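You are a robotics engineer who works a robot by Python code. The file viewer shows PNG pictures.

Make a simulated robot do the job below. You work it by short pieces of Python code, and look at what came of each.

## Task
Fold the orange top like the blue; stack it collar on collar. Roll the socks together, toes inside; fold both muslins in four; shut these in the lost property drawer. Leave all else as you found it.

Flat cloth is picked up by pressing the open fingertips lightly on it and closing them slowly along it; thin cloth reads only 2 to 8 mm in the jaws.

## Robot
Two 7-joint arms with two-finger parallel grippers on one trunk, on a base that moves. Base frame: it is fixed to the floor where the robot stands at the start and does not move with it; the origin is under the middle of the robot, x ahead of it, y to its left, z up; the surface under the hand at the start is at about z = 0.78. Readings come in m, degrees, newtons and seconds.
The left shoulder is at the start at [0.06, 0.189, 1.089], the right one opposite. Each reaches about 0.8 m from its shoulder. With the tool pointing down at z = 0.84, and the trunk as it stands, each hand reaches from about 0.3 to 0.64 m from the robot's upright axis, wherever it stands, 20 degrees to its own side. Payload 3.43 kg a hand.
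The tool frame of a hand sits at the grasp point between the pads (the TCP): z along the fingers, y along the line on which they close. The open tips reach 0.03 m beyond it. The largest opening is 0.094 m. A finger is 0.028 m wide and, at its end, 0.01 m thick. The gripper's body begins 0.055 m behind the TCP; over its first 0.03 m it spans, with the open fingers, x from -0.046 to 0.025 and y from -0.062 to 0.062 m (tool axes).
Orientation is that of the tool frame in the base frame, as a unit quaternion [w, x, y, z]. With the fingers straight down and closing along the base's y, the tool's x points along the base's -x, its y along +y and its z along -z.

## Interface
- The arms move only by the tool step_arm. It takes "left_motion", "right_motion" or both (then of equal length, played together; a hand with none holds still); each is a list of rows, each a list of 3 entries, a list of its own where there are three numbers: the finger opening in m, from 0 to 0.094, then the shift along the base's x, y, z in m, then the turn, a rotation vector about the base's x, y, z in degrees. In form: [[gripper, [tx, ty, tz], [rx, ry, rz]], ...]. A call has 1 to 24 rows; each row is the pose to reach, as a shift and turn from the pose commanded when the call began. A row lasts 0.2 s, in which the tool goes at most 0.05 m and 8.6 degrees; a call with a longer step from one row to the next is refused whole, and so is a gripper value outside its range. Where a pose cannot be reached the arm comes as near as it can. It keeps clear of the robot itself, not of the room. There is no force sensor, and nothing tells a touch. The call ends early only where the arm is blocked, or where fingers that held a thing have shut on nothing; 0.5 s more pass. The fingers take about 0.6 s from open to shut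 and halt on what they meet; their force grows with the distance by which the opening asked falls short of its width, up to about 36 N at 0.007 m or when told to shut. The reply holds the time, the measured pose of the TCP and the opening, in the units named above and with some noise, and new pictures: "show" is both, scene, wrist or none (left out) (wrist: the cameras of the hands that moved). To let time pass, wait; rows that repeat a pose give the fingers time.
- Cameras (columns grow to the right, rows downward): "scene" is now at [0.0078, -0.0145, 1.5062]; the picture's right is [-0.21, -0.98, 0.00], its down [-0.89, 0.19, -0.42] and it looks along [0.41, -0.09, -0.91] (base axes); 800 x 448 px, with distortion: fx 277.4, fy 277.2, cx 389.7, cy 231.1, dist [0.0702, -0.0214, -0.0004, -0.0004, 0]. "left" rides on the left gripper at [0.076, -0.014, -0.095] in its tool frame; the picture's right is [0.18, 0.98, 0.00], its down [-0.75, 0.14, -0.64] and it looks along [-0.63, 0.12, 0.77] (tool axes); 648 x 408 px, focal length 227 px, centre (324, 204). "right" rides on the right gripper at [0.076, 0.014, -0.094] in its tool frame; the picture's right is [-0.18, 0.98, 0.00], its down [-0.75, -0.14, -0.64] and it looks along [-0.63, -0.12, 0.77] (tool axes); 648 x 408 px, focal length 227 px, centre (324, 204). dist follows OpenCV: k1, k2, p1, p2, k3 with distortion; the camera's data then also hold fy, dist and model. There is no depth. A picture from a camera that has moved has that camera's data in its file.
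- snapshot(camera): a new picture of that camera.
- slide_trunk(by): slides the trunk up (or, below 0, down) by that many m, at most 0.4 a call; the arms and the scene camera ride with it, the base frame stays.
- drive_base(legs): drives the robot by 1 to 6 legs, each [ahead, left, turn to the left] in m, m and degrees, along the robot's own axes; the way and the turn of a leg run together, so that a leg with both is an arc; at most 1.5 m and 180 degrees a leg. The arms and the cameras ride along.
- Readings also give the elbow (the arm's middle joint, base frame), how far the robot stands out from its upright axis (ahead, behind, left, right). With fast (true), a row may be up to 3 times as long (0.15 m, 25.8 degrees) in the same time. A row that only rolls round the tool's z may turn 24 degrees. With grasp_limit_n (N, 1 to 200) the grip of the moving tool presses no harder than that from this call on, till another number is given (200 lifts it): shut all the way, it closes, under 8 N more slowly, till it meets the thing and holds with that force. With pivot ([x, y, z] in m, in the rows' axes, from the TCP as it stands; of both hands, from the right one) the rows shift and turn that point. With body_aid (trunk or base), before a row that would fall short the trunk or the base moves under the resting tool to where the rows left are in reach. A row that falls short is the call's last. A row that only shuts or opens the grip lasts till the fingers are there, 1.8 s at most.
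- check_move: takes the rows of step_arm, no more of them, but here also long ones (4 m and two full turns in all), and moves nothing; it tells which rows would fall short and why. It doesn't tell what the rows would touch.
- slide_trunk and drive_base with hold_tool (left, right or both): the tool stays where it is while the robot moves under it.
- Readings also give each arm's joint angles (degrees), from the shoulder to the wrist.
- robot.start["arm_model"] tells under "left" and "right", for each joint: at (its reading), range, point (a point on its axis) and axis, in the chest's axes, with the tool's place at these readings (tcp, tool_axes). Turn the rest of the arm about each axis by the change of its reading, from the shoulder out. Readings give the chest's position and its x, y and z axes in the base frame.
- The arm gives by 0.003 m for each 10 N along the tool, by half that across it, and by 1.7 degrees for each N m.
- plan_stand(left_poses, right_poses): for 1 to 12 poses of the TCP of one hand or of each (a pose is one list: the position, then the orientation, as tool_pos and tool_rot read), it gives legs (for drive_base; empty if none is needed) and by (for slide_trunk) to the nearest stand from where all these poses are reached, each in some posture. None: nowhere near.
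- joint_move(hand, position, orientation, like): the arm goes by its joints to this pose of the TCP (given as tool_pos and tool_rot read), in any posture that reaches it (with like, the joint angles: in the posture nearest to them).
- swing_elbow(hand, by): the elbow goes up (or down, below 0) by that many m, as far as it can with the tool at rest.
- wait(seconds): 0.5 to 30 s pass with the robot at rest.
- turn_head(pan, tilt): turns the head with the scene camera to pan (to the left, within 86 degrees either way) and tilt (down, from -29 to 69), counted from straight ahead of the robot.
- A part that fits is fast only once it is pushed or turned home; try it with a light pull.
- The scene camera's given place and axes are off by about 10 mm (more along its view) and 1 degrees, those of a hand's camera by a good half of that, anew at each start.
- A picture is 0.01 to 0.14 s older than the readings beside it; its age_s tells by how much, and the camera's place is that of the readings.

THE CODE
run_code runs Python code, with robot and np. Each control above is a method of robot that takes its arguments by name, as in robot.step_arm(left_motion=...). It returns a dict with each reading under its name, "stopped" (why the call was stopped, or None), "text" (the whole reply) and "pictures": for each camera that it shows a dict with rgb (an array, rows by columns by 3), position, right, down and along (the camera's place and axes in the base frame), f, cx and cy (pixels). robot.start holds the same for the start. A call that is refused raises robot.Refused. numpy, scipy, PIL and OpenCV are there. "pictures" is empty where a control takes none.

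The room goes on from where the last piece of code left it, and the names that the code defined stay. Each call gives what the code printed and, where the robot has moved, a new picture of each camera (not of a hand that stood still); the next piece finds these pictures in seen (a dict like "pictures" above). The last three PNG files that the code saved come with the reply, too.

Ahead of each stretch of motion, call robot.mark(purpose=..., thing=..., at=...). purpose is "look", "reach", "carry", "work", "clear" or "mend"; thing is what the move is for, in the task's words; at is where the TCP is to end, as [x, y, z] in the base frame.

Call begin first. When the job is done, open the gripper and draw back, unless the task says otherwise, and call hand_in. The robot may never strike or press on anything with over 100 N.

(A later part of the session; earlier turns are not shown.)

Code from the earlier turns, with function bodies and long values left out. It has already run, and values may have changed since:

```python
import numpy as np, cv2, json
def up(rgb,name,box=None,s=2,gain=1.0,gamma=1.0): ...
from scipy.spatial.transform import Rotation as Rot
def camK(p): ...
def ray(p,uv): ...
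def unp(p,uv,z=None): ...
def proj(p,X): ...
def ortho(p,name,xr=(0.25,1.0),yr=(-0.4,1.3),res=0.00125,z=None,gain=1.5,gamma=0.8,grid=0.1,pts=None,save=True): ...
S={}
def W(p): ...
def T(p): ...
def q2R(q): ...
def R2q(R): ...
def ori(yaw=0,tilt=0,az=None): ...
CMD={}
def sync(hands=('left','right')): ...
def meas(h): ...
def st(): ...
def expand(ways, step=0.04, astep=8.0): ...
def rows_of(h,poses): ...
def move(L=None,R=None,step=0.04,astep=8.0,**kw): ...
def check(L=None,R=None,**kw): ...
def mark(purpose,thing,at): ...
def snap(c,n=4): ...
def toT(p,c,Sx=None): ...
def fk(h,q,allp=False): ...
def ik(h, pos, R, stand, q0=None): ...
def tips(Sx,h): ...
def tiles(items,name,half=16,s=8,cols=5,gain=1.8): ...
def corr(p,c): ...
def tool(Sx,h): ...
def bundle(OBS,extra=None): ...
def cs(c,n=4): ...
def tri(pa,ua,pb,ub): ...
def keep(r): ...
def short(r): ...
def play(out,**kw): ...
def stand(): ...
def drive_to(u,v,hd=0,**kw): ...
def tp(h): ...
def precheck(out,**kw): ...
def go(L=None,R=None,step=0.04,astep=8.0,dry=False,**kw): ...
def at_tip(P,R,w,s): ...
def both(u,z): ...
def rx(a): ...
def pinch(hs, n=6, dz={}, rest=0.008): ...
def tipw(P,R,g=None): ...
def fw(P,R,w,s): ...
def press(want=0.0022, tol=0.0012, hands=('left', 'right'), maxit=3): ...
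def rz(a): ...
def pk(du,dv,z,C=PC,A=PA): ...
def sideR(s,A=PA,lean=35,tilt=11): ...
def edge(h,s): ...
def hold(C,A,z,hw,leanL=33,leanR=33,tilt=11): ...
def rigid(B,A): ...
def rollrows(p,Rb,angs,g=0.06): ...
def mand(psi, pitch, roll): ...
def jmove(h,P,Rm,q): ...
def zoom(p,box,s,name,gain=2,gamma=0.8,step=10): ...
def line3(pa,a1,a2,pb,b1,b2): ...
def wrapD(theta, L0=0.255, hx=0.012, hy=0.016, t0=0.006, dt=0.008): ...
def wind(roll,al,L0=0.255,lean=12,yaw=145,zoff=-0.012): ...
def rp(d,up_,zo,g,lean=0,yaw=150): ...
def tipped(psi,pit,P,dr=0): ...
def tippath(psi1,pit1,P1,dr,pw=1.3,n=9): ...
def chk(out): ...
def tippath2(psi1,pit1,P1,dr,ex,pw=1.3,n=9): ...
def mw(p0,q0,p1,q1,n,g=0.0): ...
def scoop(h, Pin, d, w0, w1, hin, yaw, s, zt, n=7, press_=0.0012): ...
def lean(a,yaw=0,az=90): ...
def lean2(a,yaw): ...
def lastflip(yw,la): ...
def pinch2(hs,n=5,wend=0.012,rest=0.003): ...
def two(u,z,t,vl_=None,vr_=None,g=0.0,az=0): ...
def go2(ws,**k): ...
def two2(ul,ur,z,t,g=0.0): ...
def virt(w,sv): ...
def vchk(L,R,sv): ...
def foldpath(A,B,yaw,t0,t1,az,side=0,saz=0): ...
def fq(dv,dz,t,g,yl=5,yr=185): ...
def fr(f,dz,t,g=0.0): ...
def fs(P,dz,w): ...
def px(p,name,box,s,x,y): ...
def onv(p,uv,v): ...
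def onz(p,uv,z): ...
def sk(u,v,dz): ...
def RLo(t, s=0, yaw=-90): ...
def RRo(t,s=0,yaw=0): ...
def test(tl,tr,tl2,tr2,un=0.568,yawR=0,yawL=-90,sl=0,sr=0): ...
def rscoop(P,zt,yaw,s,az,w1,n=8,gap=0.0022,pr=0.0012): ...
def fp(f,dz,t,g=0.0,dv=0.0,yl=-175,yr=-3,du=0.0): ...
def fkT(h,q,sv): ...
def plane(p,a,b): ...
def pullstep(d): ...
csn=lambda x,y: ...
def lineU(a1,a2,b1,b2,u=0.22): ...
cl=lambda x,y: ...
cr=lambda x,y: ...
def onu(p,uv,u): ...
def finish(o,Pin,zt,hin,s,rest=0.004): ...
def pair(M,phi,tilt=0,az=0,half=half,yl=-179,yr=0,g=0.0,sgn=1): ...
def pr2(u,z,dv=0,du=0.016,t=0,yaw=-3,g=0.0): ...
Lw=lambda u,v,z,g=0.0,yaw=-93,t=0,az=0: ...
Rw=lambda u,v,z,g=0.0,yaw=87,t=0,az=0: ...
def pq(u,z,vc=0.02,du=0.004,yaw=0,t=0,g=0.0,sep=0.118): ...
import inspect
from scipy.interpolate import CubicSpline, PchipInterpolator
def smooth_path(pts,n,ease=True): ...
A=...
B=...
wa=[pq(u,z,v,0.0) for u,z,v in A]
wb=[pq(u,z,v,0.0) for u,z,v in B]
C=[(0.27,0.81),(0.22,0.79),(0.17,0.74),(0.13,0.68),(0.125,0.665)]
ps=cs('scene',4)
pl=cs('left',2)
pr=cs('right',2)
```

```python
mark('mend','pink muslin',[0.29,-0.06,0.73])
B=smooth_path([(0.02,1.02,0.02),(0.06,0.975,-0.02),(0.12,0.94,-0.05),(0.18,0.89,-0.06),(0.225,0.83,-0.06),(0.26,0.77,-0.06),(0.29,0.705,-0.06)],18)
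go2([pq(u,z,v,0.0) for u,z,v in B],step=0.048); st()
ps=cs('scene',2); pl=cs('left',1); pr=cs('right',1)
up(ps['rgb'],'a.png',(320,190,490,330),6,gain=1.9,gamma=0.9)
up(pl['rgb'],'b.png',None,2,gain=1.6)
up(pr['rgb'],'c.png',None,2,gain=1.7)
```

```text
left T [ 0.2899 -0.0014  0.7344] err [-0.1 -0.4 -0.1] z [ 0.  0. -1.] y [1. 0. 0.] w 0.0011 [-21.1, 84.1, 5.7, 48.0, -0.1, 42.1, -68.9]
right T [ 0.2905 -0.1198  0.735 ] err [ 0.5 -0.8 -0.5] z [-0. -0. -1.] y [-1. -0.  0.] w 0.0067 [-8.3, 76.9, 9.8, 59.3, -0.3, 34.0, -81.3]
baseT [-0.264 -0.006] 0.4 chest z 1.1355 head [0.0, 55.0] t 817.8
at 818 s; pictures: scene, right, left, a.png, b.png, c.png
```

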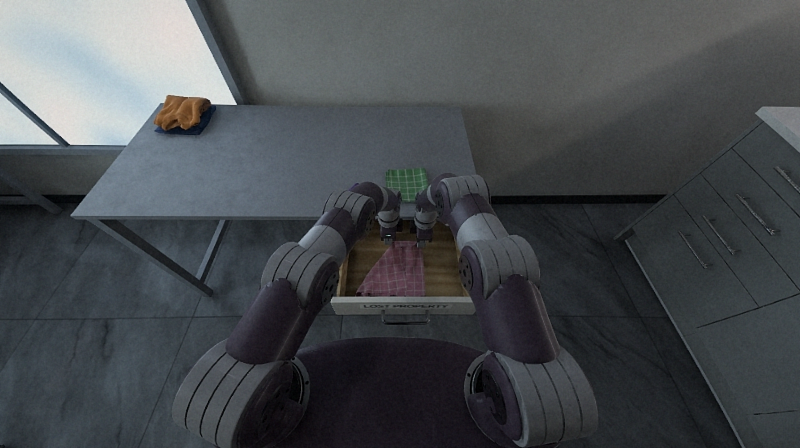

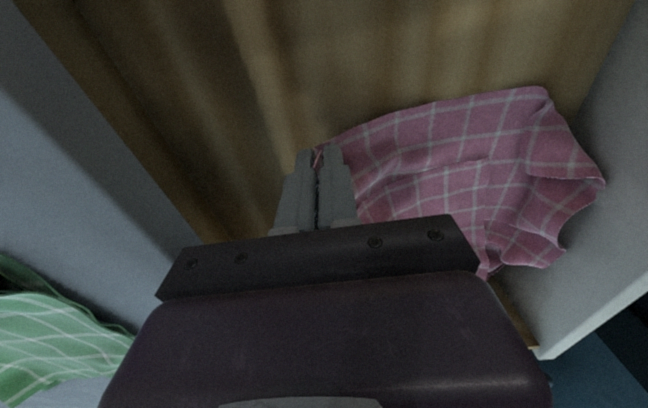

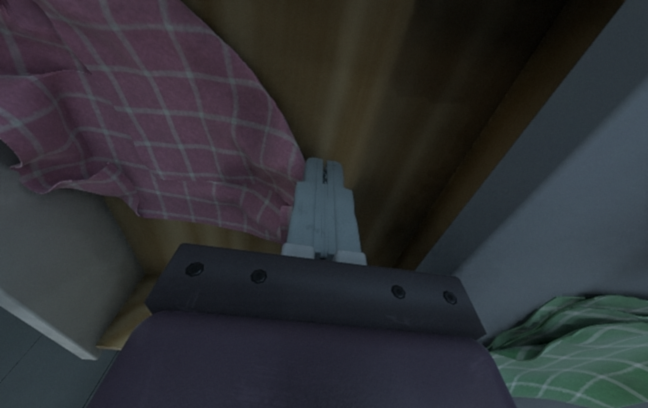

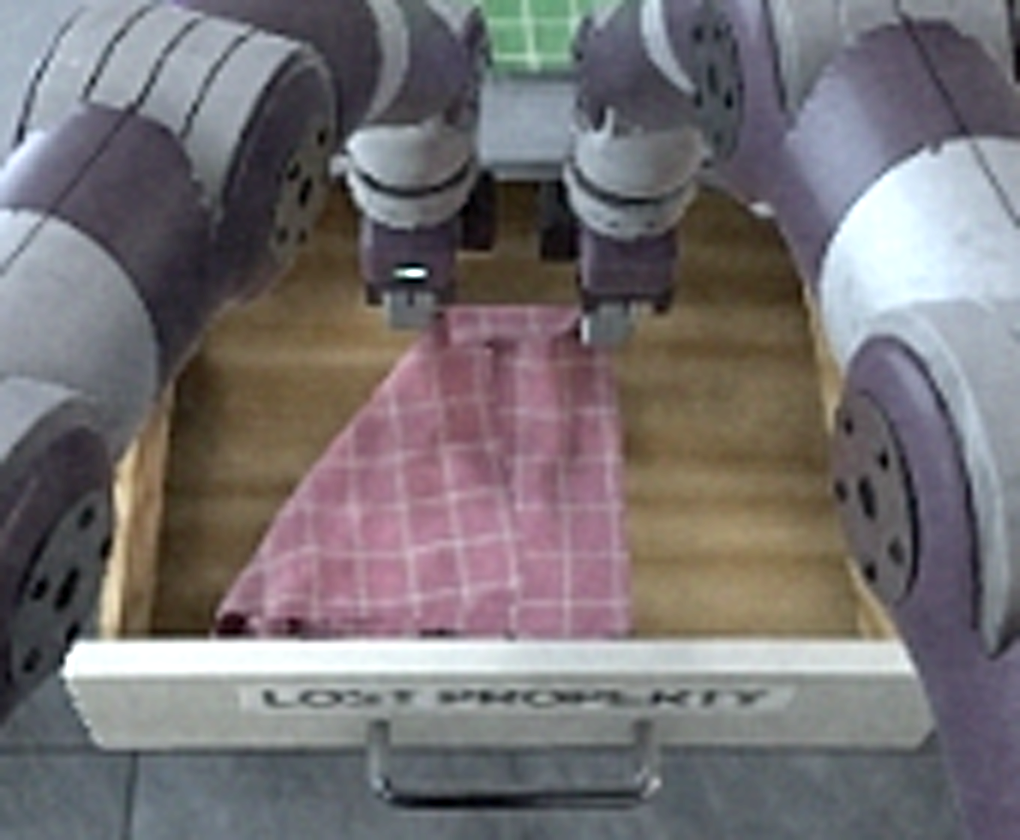

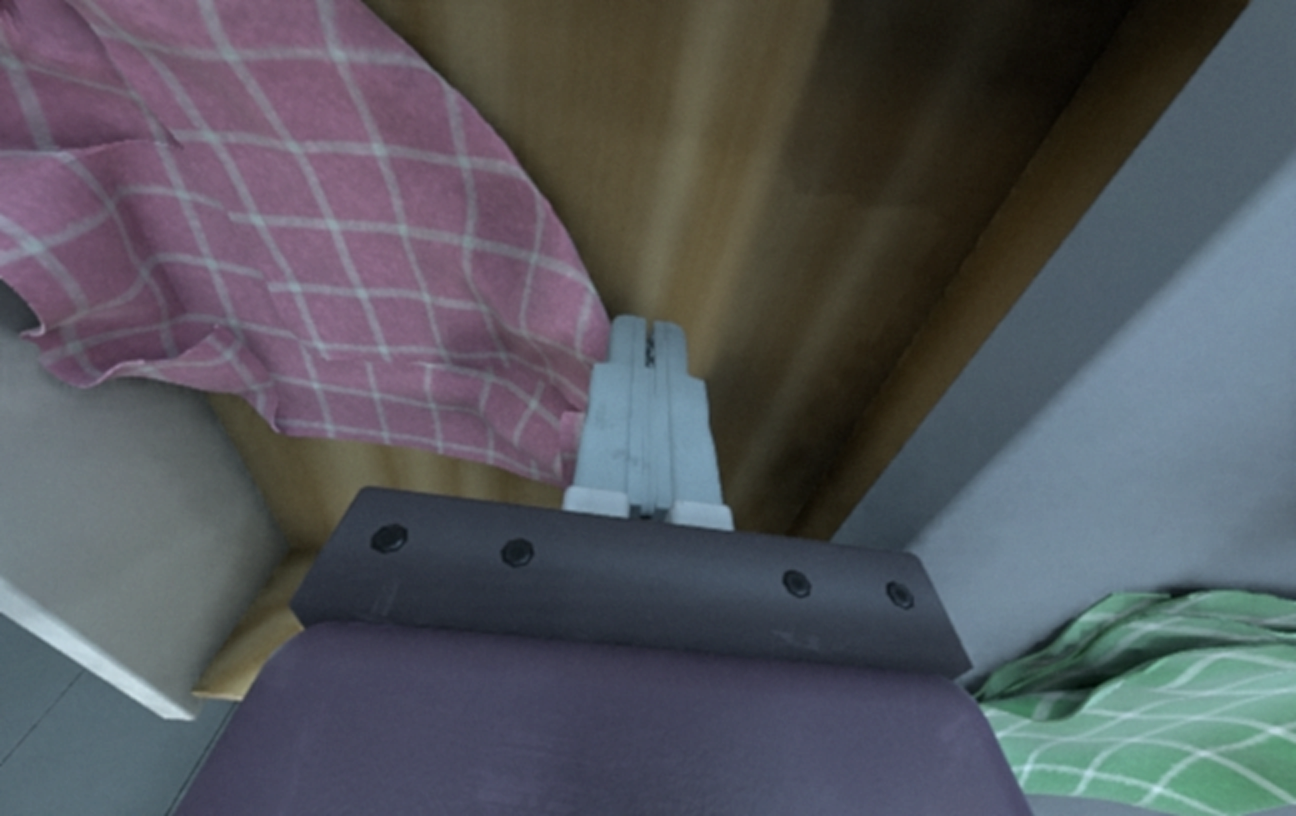

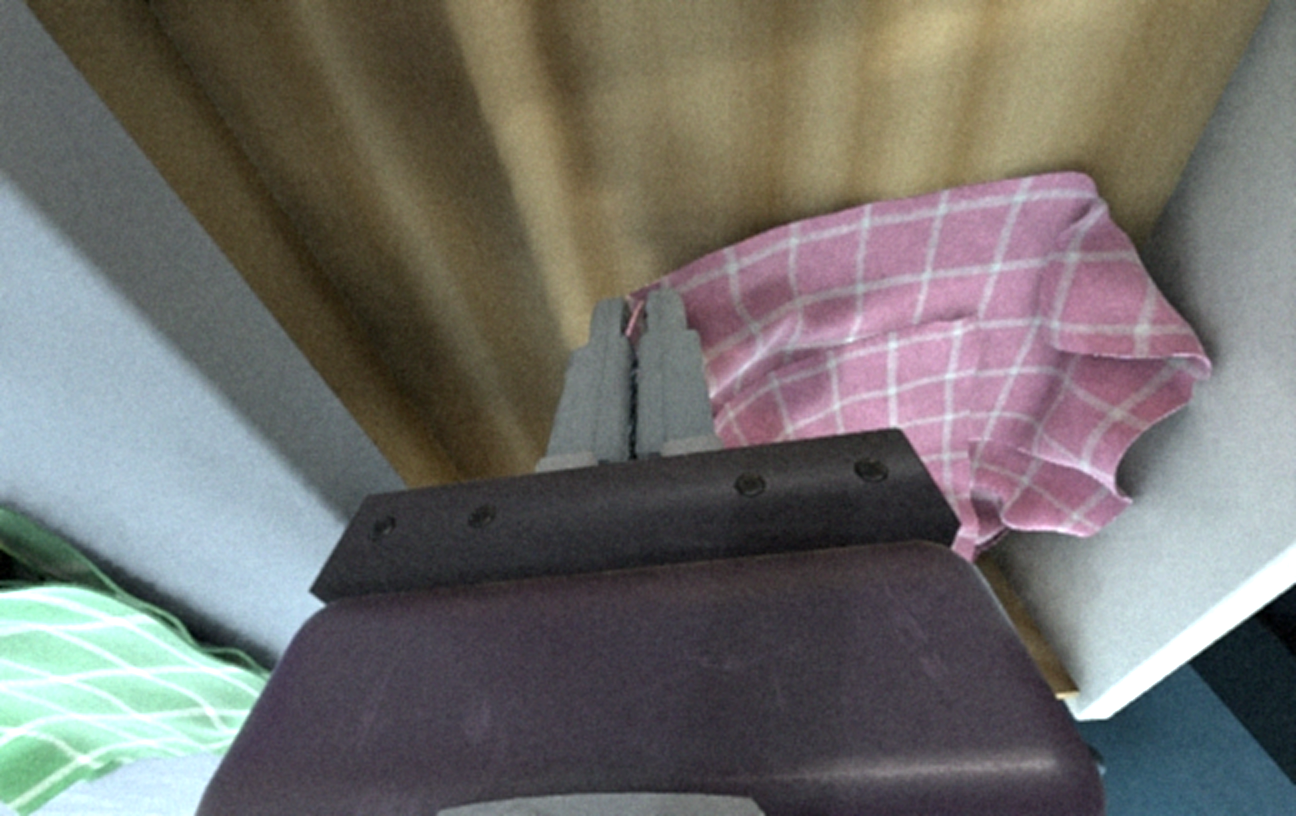

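```python
ps=cs('scene',6); pl=cs('left',4); pr=cs('right',4)
for p,n,g in [(ps,'a.png',2.0),(pl,'b.png',2.0),(pr,'c.png',1.7)]:
    ortho(p,n,xr=(0.04,0.34),yr=(-0.2,0.16),res=0.0004,z=0.654,gain=g,grid=0.05)
```

```text
at 818 s; pictures: a.png, b.png, c.png
```

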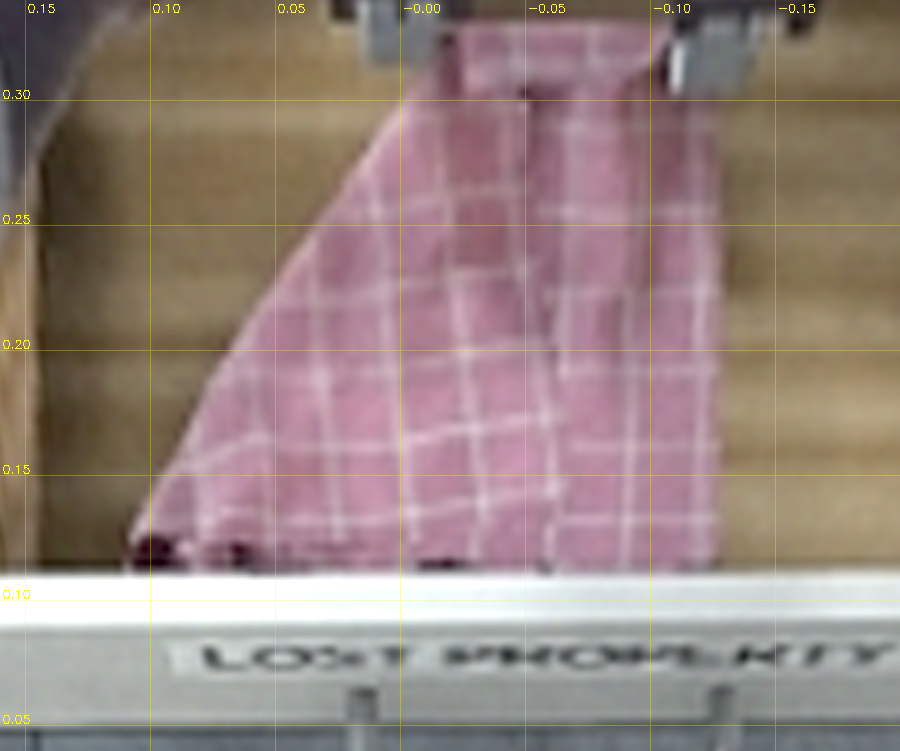

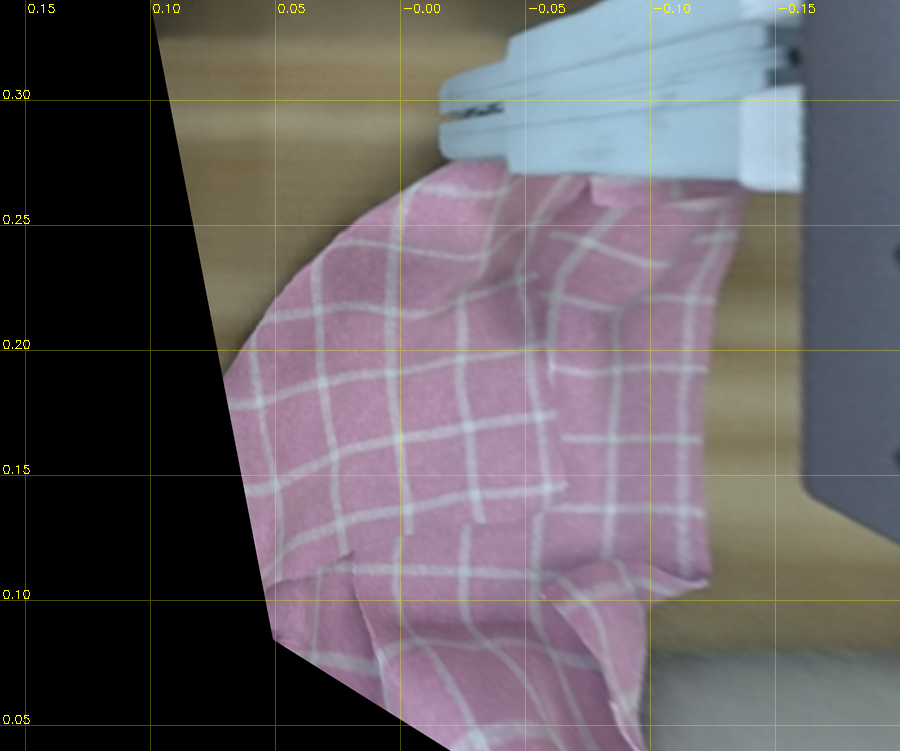

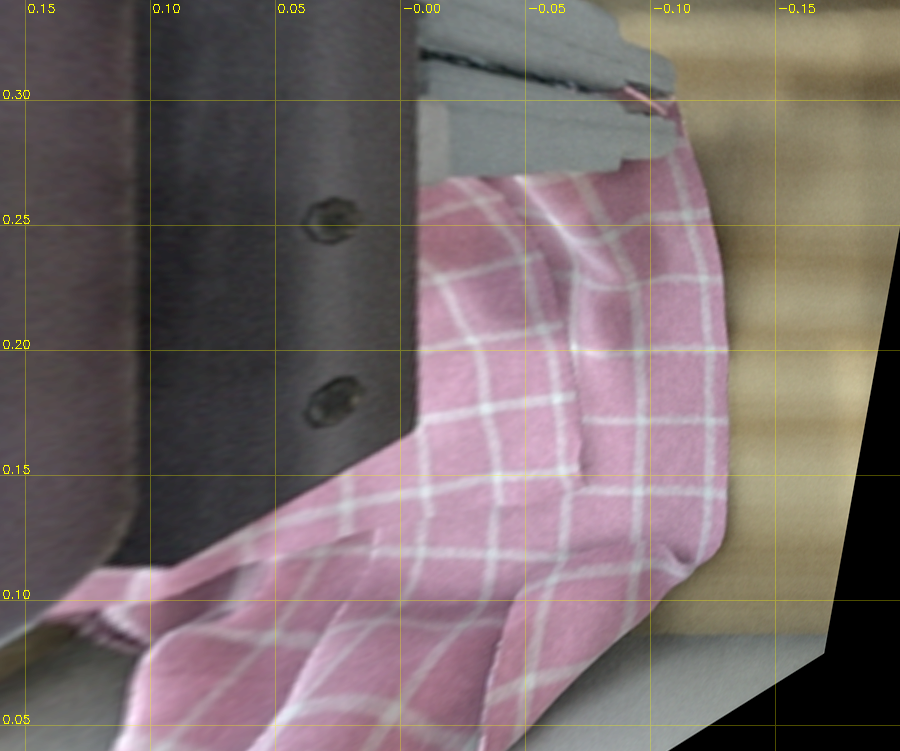

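```python
mark('mend','pink muslin corner',[0.15,-0.043,0.715])
RB=ori(5,4,180)
p0,R0,_=CMD['left']
go(L=[(p0+[0,0.002,0.004],R0,0.022),(p0+[-0.01,0.015,0.03],ori(-82,0,0),0.03),tipw([0.21,0.0,0.72],ori(-40,0,0),0.03),tipw([0.15,-0.043,0.682],RB,0.03)],step=0.035)
st()
ps=cs('scene',2); pl=cs('left',3); pr=cs('right',3)
for p,n,g in [(pl,'b.png',2.0),(pr,'c.png',1.7)]:
    ortho(p,n,xr=(0.04,0.34),yr=(-0.2,0.16),res=0.0004,z=0.654,gain=g,grid=0.05)
```

```text
left T [ 0.1521 -0.0431  0.7121] err [ 0.  -0.1  0.2] z [-0.07 -0.   -1.  ] y [-0.09  1.    0.01] w 0.0281 [-32.1, 68.3, 21.9, 69.5, 5.1, 23.7, 32.5]
right T [ 0.2903 -0.1199  0.7352] err [ 0.3 -0.9 -0.3] z [ 0. -0. -1.] y [-1. -0. -0.] w 0.0067 [-8.3, 76.9, 9.8, 59.3, -0.4, 34.0, -81.2]
baseT [-0.264 -0.006] 0.4 chest z 1.1357 head [0.0, 55.0] t 825.8
at 826 s; pictures: scene, left, b.png, c.png
```

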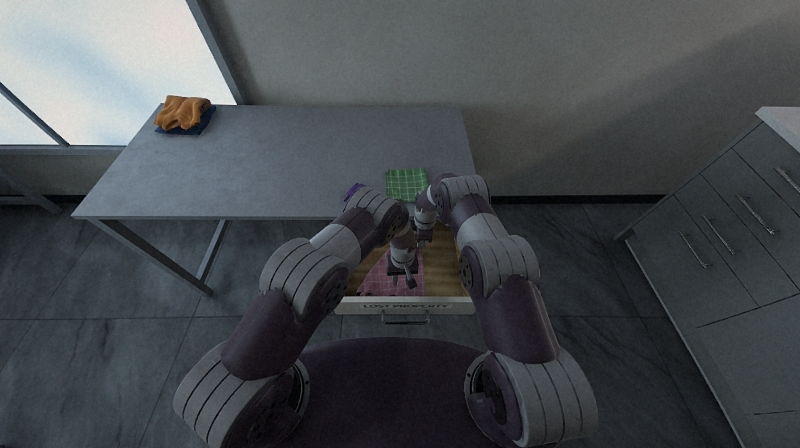

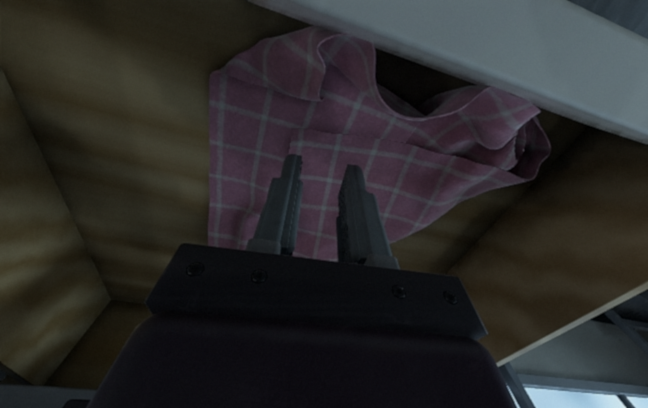

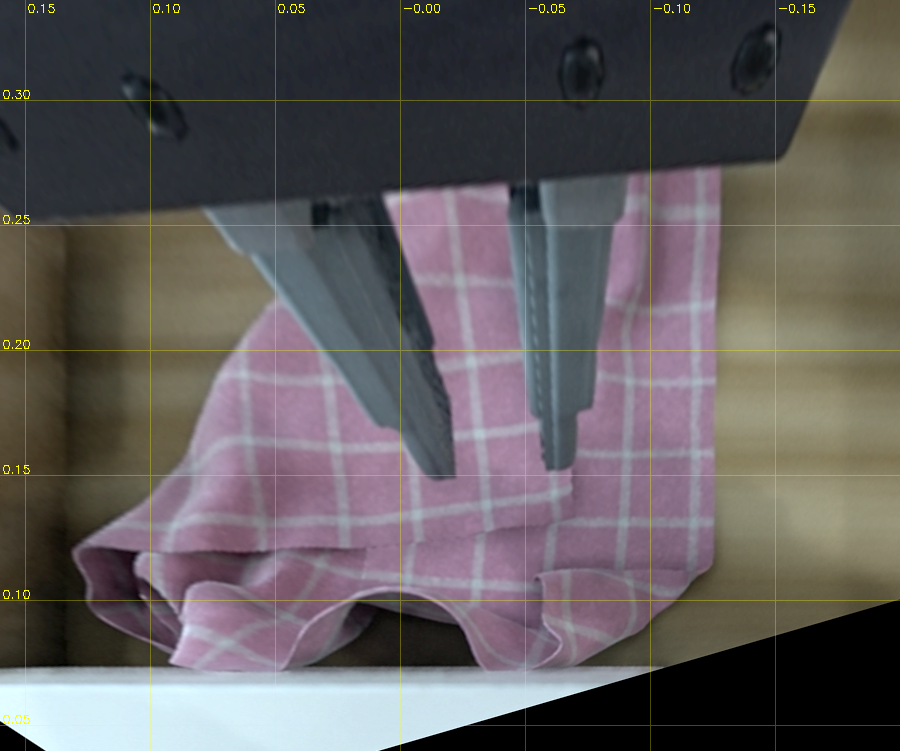

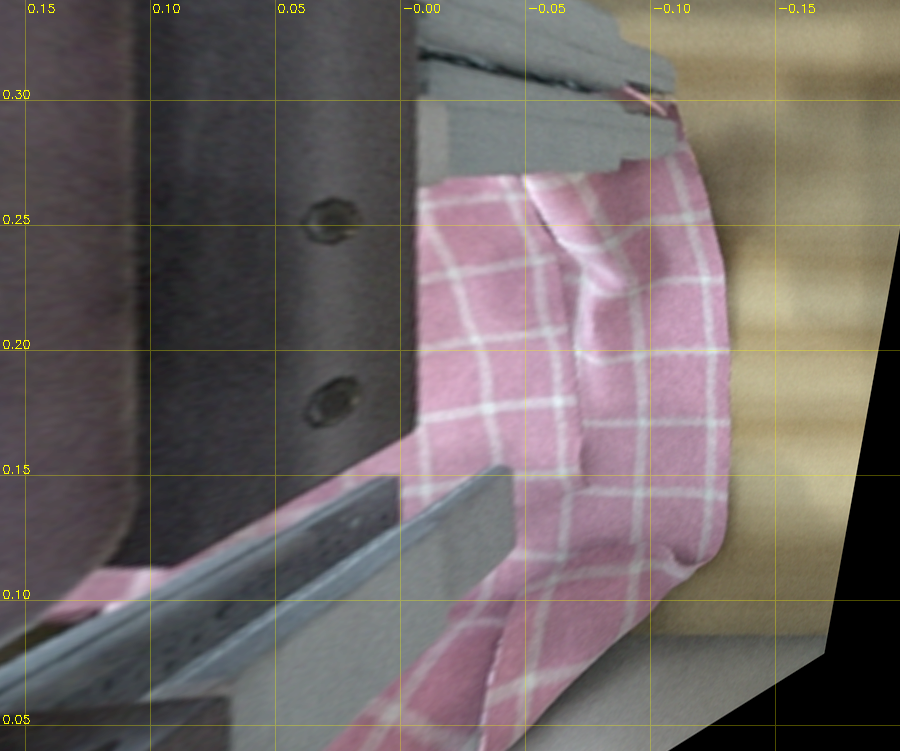

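```python
mark('mend','pink muslin corner',[0.146,-0.043,0.68])
RB=ori(5,3,180)
go(L=[tipw([0.145,-0.042,0.66],RB,0.03),tipw([0.145,-0.042,0.6495],RB,0.03)],step=[0.025,0.006])
press(0.0022,hands=('left',))
pinch2({'left':0},n=6); st()
pl=cs('left',2); up(pl['rgb'],'b.png',(200,60,460,260),4,gain=2.2)
pr=cs('right',2); up(pr['rgb'],'c.png',(380,80,648,330),4,gain=1.7)
```

```text
press {'left': (np.float64(0.6798), np.float64(3.3))}
left T [ 0.1476 -0.043   0.6792] err [ 1.1 -1.   2.7] z [-0.05 -0.   -1.  ] y [ 0.99  0.09 -0.05] w 0.0003 [-32.7, 74.5, 20.2, 67.3, 4.1, 20.2, -56.1]
right T [ 0.2902 -0.1199  0.7353] err [ 0.2 -0.9 -0.2] z [ 0. -0. -1.] y [-1. -0. -0.] w 0.0067 [-8.3, 77.1, 9.7, 59.1, -0.4, 34.0, -81.2]
baseT [-0.264 -0.006] 0.4 chest z 1.1365 head [0.0, 55.0] t 837.5
at 838 s; pictures: scene, left, b.png, c.png
```

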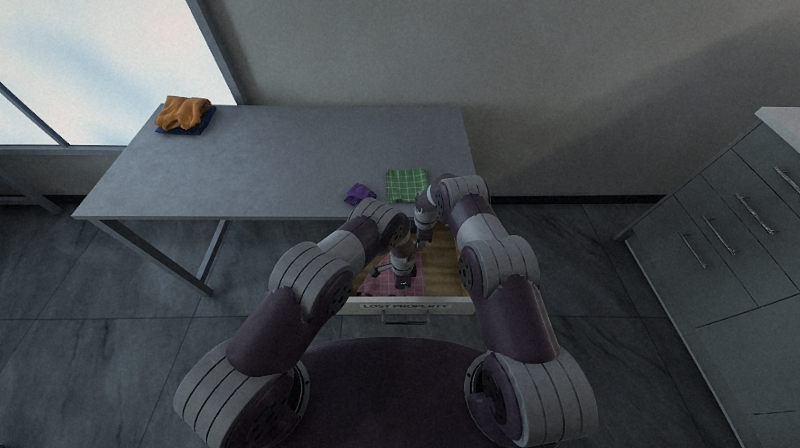

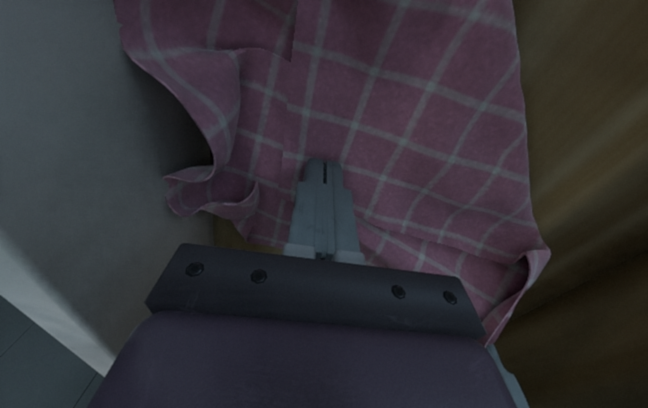

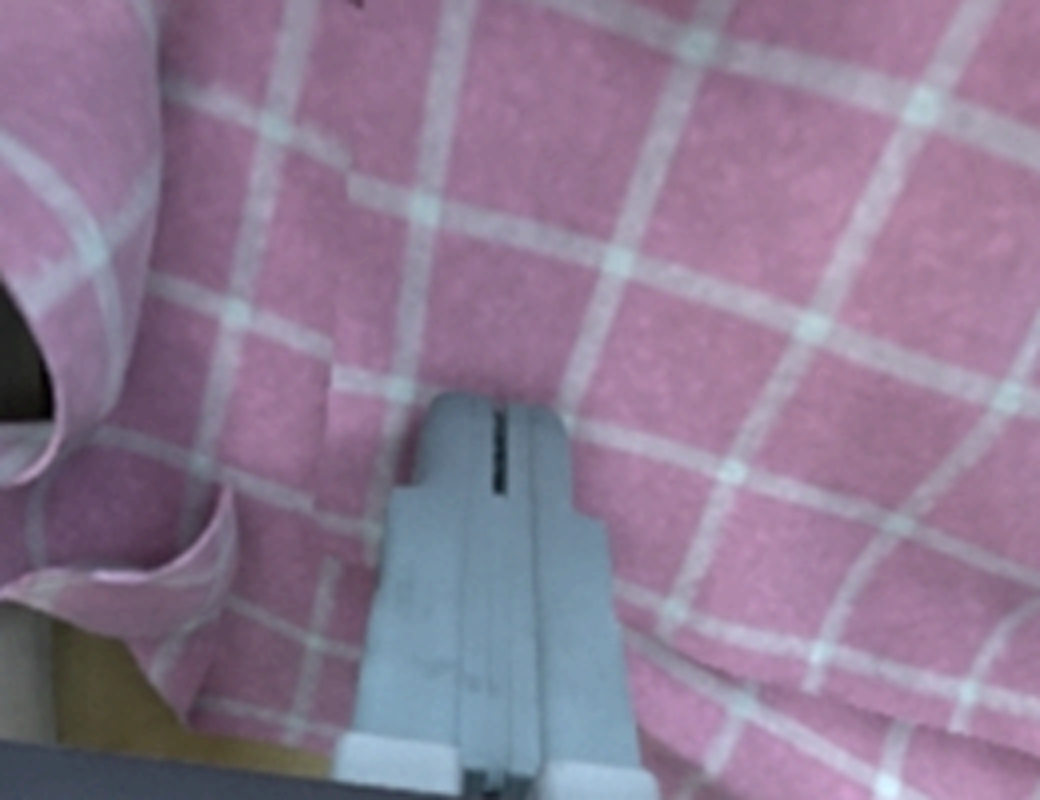

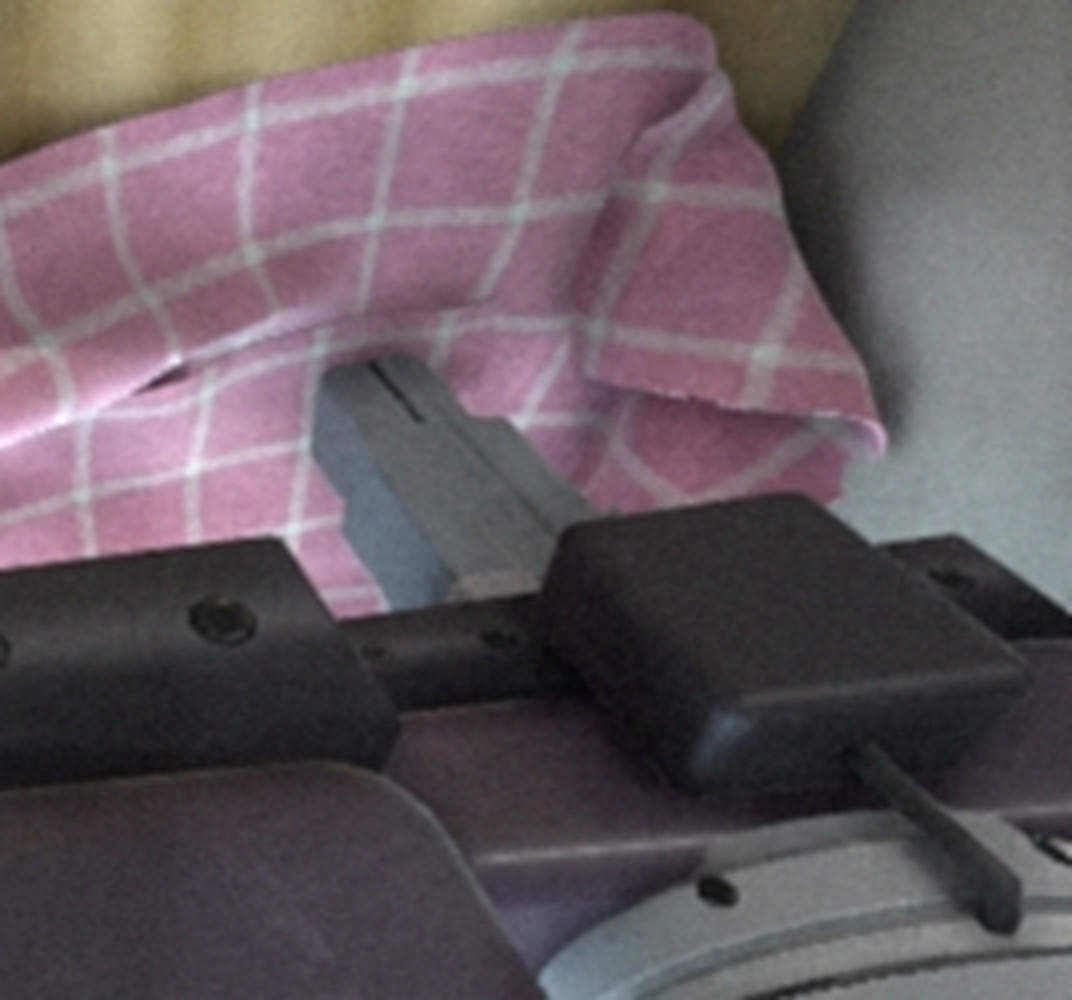

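```python
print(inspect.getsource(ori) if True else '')
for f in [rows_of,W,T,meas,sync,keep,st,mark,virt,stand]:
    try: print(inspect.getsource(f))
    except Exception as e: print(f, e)
print(R0.as_matrix().round(3))
```

```text
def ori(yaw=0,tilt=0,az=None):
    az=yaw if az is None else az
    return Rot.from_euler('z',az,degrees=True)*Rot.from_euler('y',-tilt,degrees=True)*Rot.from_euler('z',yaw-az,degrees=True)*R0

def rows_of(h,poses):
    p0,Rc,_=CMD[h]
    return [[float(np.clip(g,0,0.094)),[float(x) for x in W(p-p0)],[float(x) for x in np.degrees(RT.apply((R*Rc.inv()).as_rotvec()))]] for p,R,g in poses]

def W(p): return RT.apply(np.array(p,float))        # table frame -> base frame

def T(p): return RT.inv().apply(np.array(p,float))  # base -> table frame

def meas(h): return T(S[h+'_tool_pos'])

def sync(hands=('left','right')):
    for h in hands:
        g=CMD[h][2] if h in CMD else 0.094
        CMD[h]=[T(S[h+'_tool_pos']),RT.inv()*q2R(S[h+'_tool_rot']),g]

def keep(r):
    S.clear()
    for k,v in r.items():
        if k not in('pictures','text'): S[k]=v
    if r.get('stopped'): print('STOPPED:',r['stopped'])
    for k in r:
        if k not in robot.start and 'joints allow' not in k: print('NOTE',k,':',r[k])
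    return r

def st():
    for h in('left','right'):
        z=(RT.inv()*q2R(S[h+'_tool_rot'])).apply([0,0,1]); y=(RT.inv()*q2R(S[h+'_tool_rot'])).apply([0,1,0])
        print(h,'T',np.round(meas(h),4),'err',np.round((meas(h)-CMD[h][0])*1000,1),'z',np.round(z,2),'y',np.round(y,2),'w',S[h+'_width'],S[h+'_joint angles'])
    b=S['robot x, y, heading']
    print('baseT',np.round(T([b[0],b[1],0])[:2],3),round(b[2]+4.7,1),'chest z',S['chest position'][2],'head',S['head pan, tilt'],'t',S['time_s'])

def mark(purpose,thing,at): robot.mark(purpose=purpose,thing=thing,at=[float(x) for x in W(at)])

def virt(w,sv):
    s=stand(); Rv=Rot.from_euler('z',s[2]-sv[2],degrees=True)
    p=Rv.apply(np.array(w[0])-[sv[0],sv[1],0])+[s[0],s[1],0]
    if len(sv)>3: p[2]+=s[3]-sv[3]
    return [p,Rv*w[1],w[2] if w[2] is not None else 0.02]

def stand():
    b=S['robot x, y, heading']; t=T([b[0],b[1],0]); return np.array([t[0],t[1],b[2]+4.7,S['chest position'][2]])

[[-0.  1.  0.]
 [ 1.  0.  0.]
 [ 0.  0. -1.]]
at 838 s; pictures: none, as the robot has not moved
```

```python
R0=Rot.from_matrix(np.diag([-1.,1,-1]))
def ori(yaw=0,tilt=0,az=None):
    az=yaw if az is None else az
    return Rot.from_euler('z',az,degrees=True)*Rot.from_euler('y',-tilt,degrees=True)*Rot.from_euler('z',yaw-az,degrees=True)*Rot.from_matrix(np.diag([-1.,1,-1]))
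print(ori(5,3,180).as_matrix().round(3))
pl=cs('left',3); ortho(pl,'b.png',xr=(0.07,0.24),yr=(-0.14,0.06),res=0.00025,z=0.654,gain=2.0,grid=0.05)
```

```text
[[-0.995 -0.087 -0.052]
 [-0.087  0.996  0.   ]
 [ 0.052  0.005 -0.999]]
at 838 s; pictures: b.png
```

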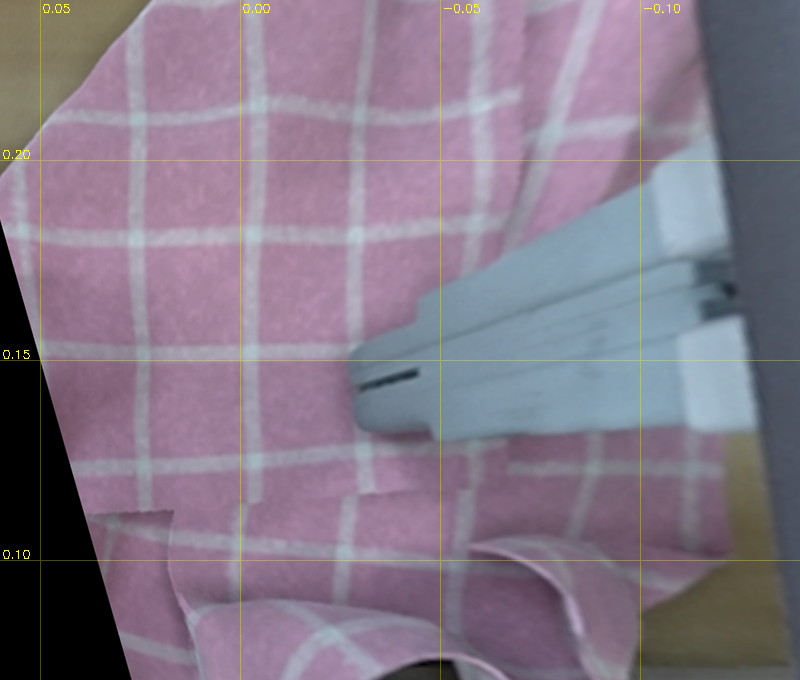

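```python
mark('mend','pink muslin corner',[0.138,-0.042,0.68])
RB=ori(3,3,180)
pc=CMD['left'][0].copy()
rows=[[pc+[0,0,0.012],CMD['left'][1],0.0]]
for k,yw in enumerate([-63,-41,-19,3]):
    rows.append([pc+[0,0,0.016],rows[0][1],0.0])
    rows[-1][1]=rows[0][1]*Rot.from_euler('z',-22*(k+1),degrees=True); rows[-1][2]=0.0075*(k+1)
play({'left':rows})
go(L=[tipw([0.137,-0.042,0.657],RB,0.03),tipw([0.137,-0.042,0.6475],RB,0.03)],step=[0.025,0.006])
press(0.0022,hands=('left',)); st()
pinch2({'left':0},n=6); st()
pl=cs('left',2); up(pl['rgb'],'b.png',(200,60,460,260),4,gain=2.2)
pr=cs('right',2); up(pr['rgb'],'c.png',(380,80,648,330),4,gain=1.7)
```

```text
Traceback (most recent call last):
  File "code312", line 9, in <module>
    play({'left':rows})
    ~~~~^^^^^^^^^^^^^^^
  File "code15", line 15, in play
    r=keep(robot.step_arm(**a,**kw))
           ~~~~~~~~~~~~~~^^^^^^^^^^
Refused: row 2 steps farther than a row can; nothing moved
at 838 s; pictures: scene
```

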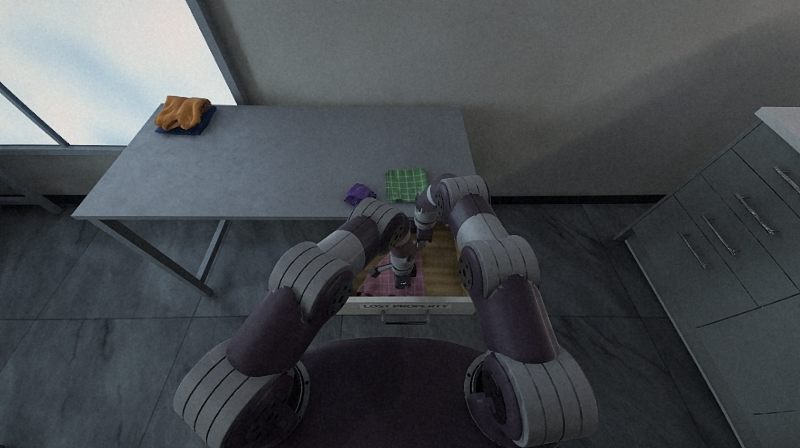

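```python
go(L=[(pc+[0,0,0.014],CMD['left'][1],0.0),tipw([0.139,-0.042,0.666],RB,0.03),tipw([0.137,-0.042,0.656],RB,0.03),tipw([0.137,-0.042,0.6475],RB,0.03)],step=[0.025,0.025,0.025,0.006],astep=8.4)
press(0.0022,hands=('left',)); st()
pinch2({'left':0},n=6); st()
pl=cs('left',2); up(pl['rgb'],'b.png',(200,60,460,260),4,gain=2.2)
pr=cs('right',2); up(pr['rgb'],'c.png',(380,80,648,330),4,gain=1.7)
```

```text
press {'left': (np.float64(0.6794), np.float64(1.9))}
left T [ 0.1384 -0.0424  0.6794] err [-0.1 -0.4  1.9] z [-0.05 -0.   -1.  ] y [-0.05  1.   -0.  ] w 0.03 [-33.2, 73.8, 20.3, 69.6, 5.2, 18.6, 31.2]
right T [ 0.2901 -0.1198  0.7355] err [ 0.1 -0.8  0. ] z [ 0. -0. -1.] y [-1. -0. -0.] w 0.0067 [-8.3, 77.1, 9.8, 59.1, -0.4, 33.9, -81.2]
baseT [-0.264 -0.006] 0.4 chest z 1.1367 head [0.0, 55.0] t 840.8
left T [ 0.1388 -0.0435  0.6795] err [ 0.3 -1.5  2. ] z [-0.05 -0.   -1.  ] y [-0.06  1.    0.  ] w 0.0024 [-33.4, 73.9, 20.2, 69.5, 4.8, 18.7, 32.0]
right T [ 0.2902 -0.1199  0.7353] err [ 0.2 -0.9 -0.2] z [ 0. -0. -1.] y [-1. -0. -0.] w 0.0067 [-8.3, 77.1, 9.7, 59.1, -0.4, 34.0, -81.2]
baseT [-0.264 -0.006] 0.4 chest z 1.1365 head [0.0, 55.0] t 848.5
at 849 s; pictures: scene, left, b.png, c.png
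```

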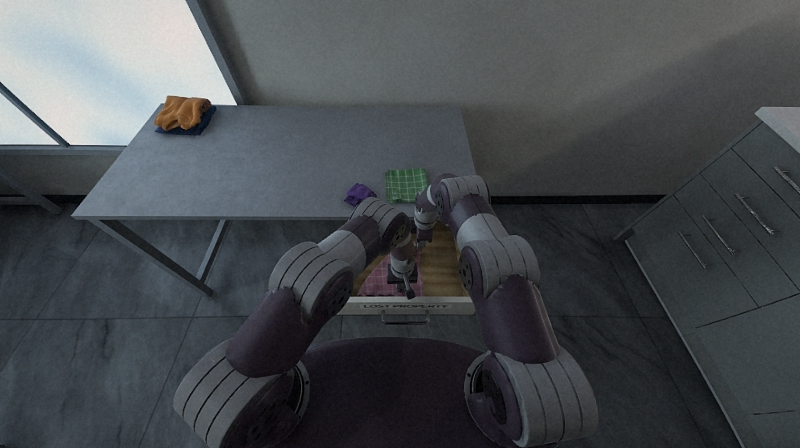

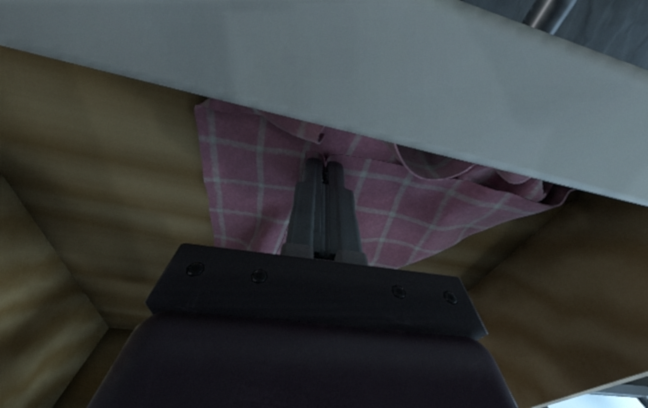

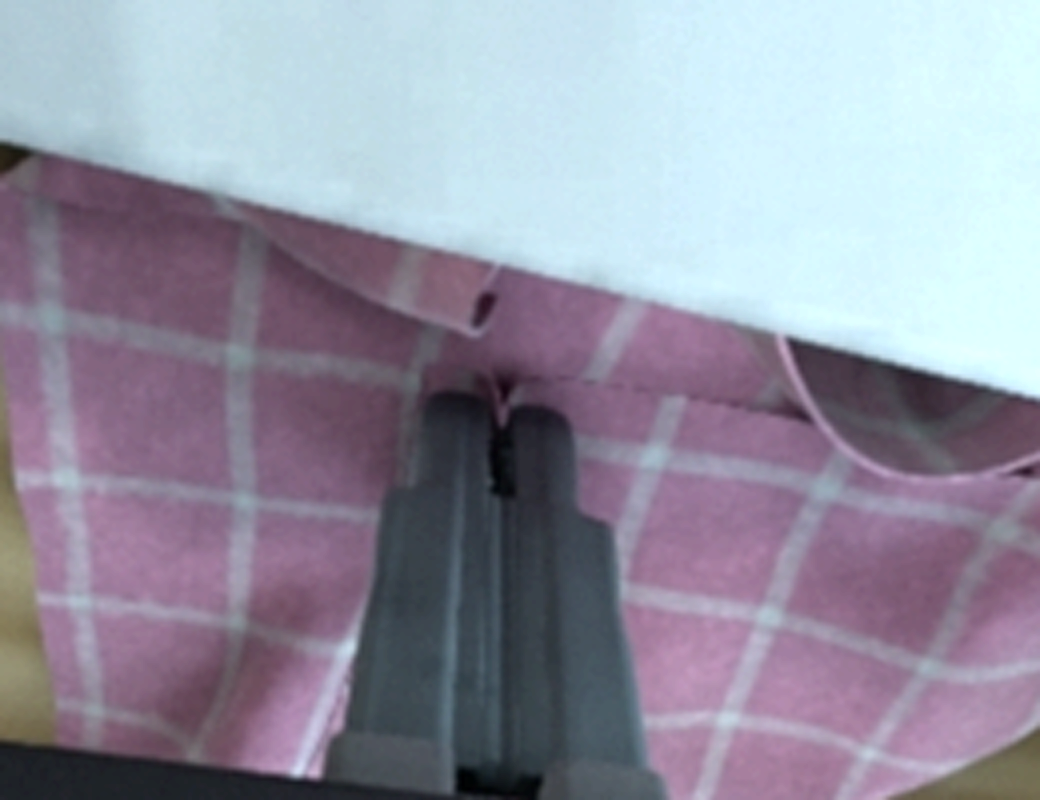

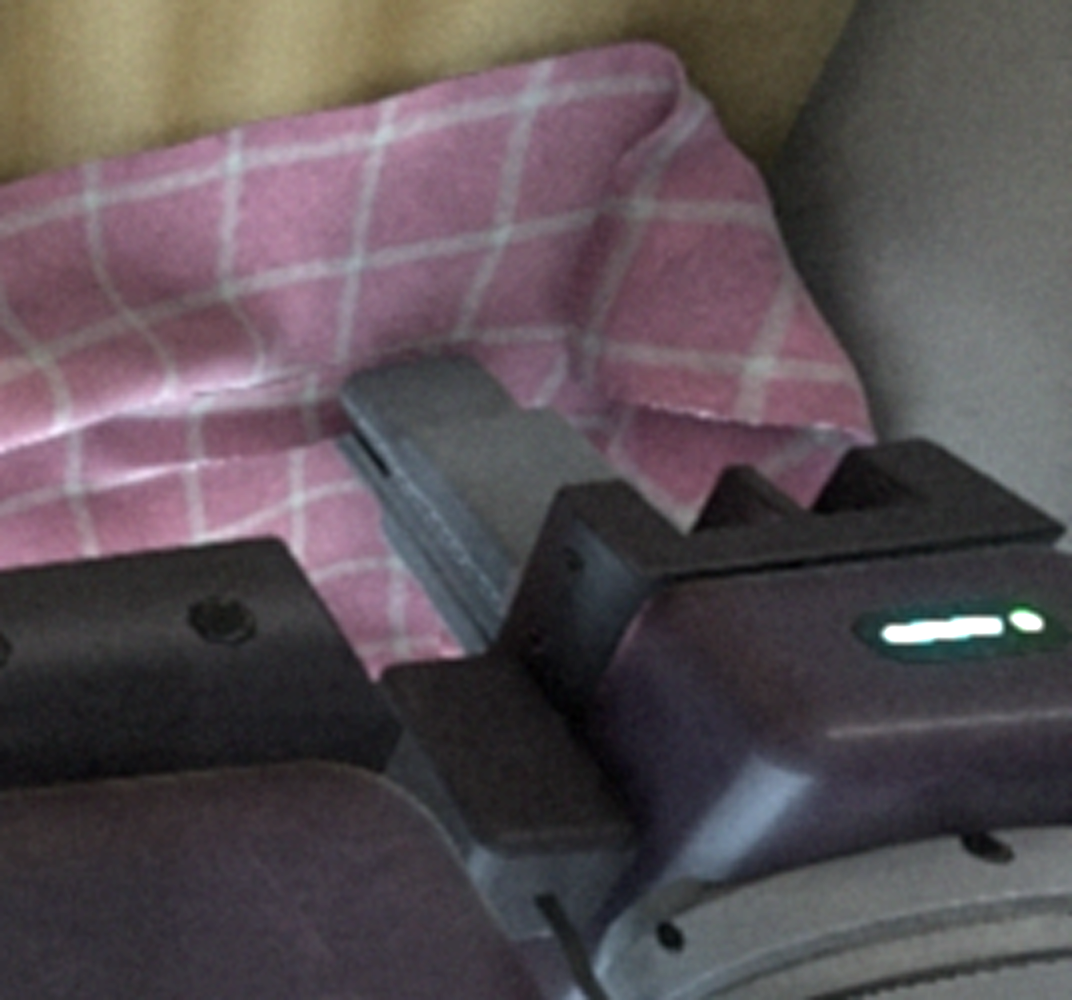

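```python
mark('mend','pink muslin',[0.19,0.02,0.80])
go2([(tipw([0.142,-0.038,0.675],ori(-3,2,180),0.0),Rw(0.29,-0.119,0.708,yaw=90)),
     (tipw([0.19,0.02,0.77],ori(-40,0,0),0.0),Rw(0.26,-0.14,0.77,yaw=90))],step=0.025); st()
ps=cs('scene',1); pl=cs('left',1); pr=cs('right',1)
up(ps['rgb'],'a.png',(320,190,490,330),6,gain=1.9,gamma=0.9)
up(pl['rgb'],'b.png',None,2,gain=1.6)
up(pr['rgb'],'c.png',None,2,gain=1.7)
```

```text
left T [0.1901 0.0204 0.7997] err [ 0.1  0.4 -0.3] z [-0.   -0.01 -1.  ] y [ 0.64  0.77 -0.01] w 0.0024 [-23.0, 53.0, 21.2, 83.3, 0.5, 22.6, -17.7]
right T [ 0.2604 -0.1397  0.7998] err [ 0.4  0.3 -0.2] z [ 0. -0. -1.] y [-1. -0. -0.] w 0.0067 [-6.3, 59.8, 15.0, 75.7, -0.4, 29.3, -83.1]
baseT [-0.264 -0.006] 0.4 chest z 1.1365 head [0.0, 55.0] t 850.4
at 851 s; pictures: scene, right, left, a.png, b.png, c.png
```

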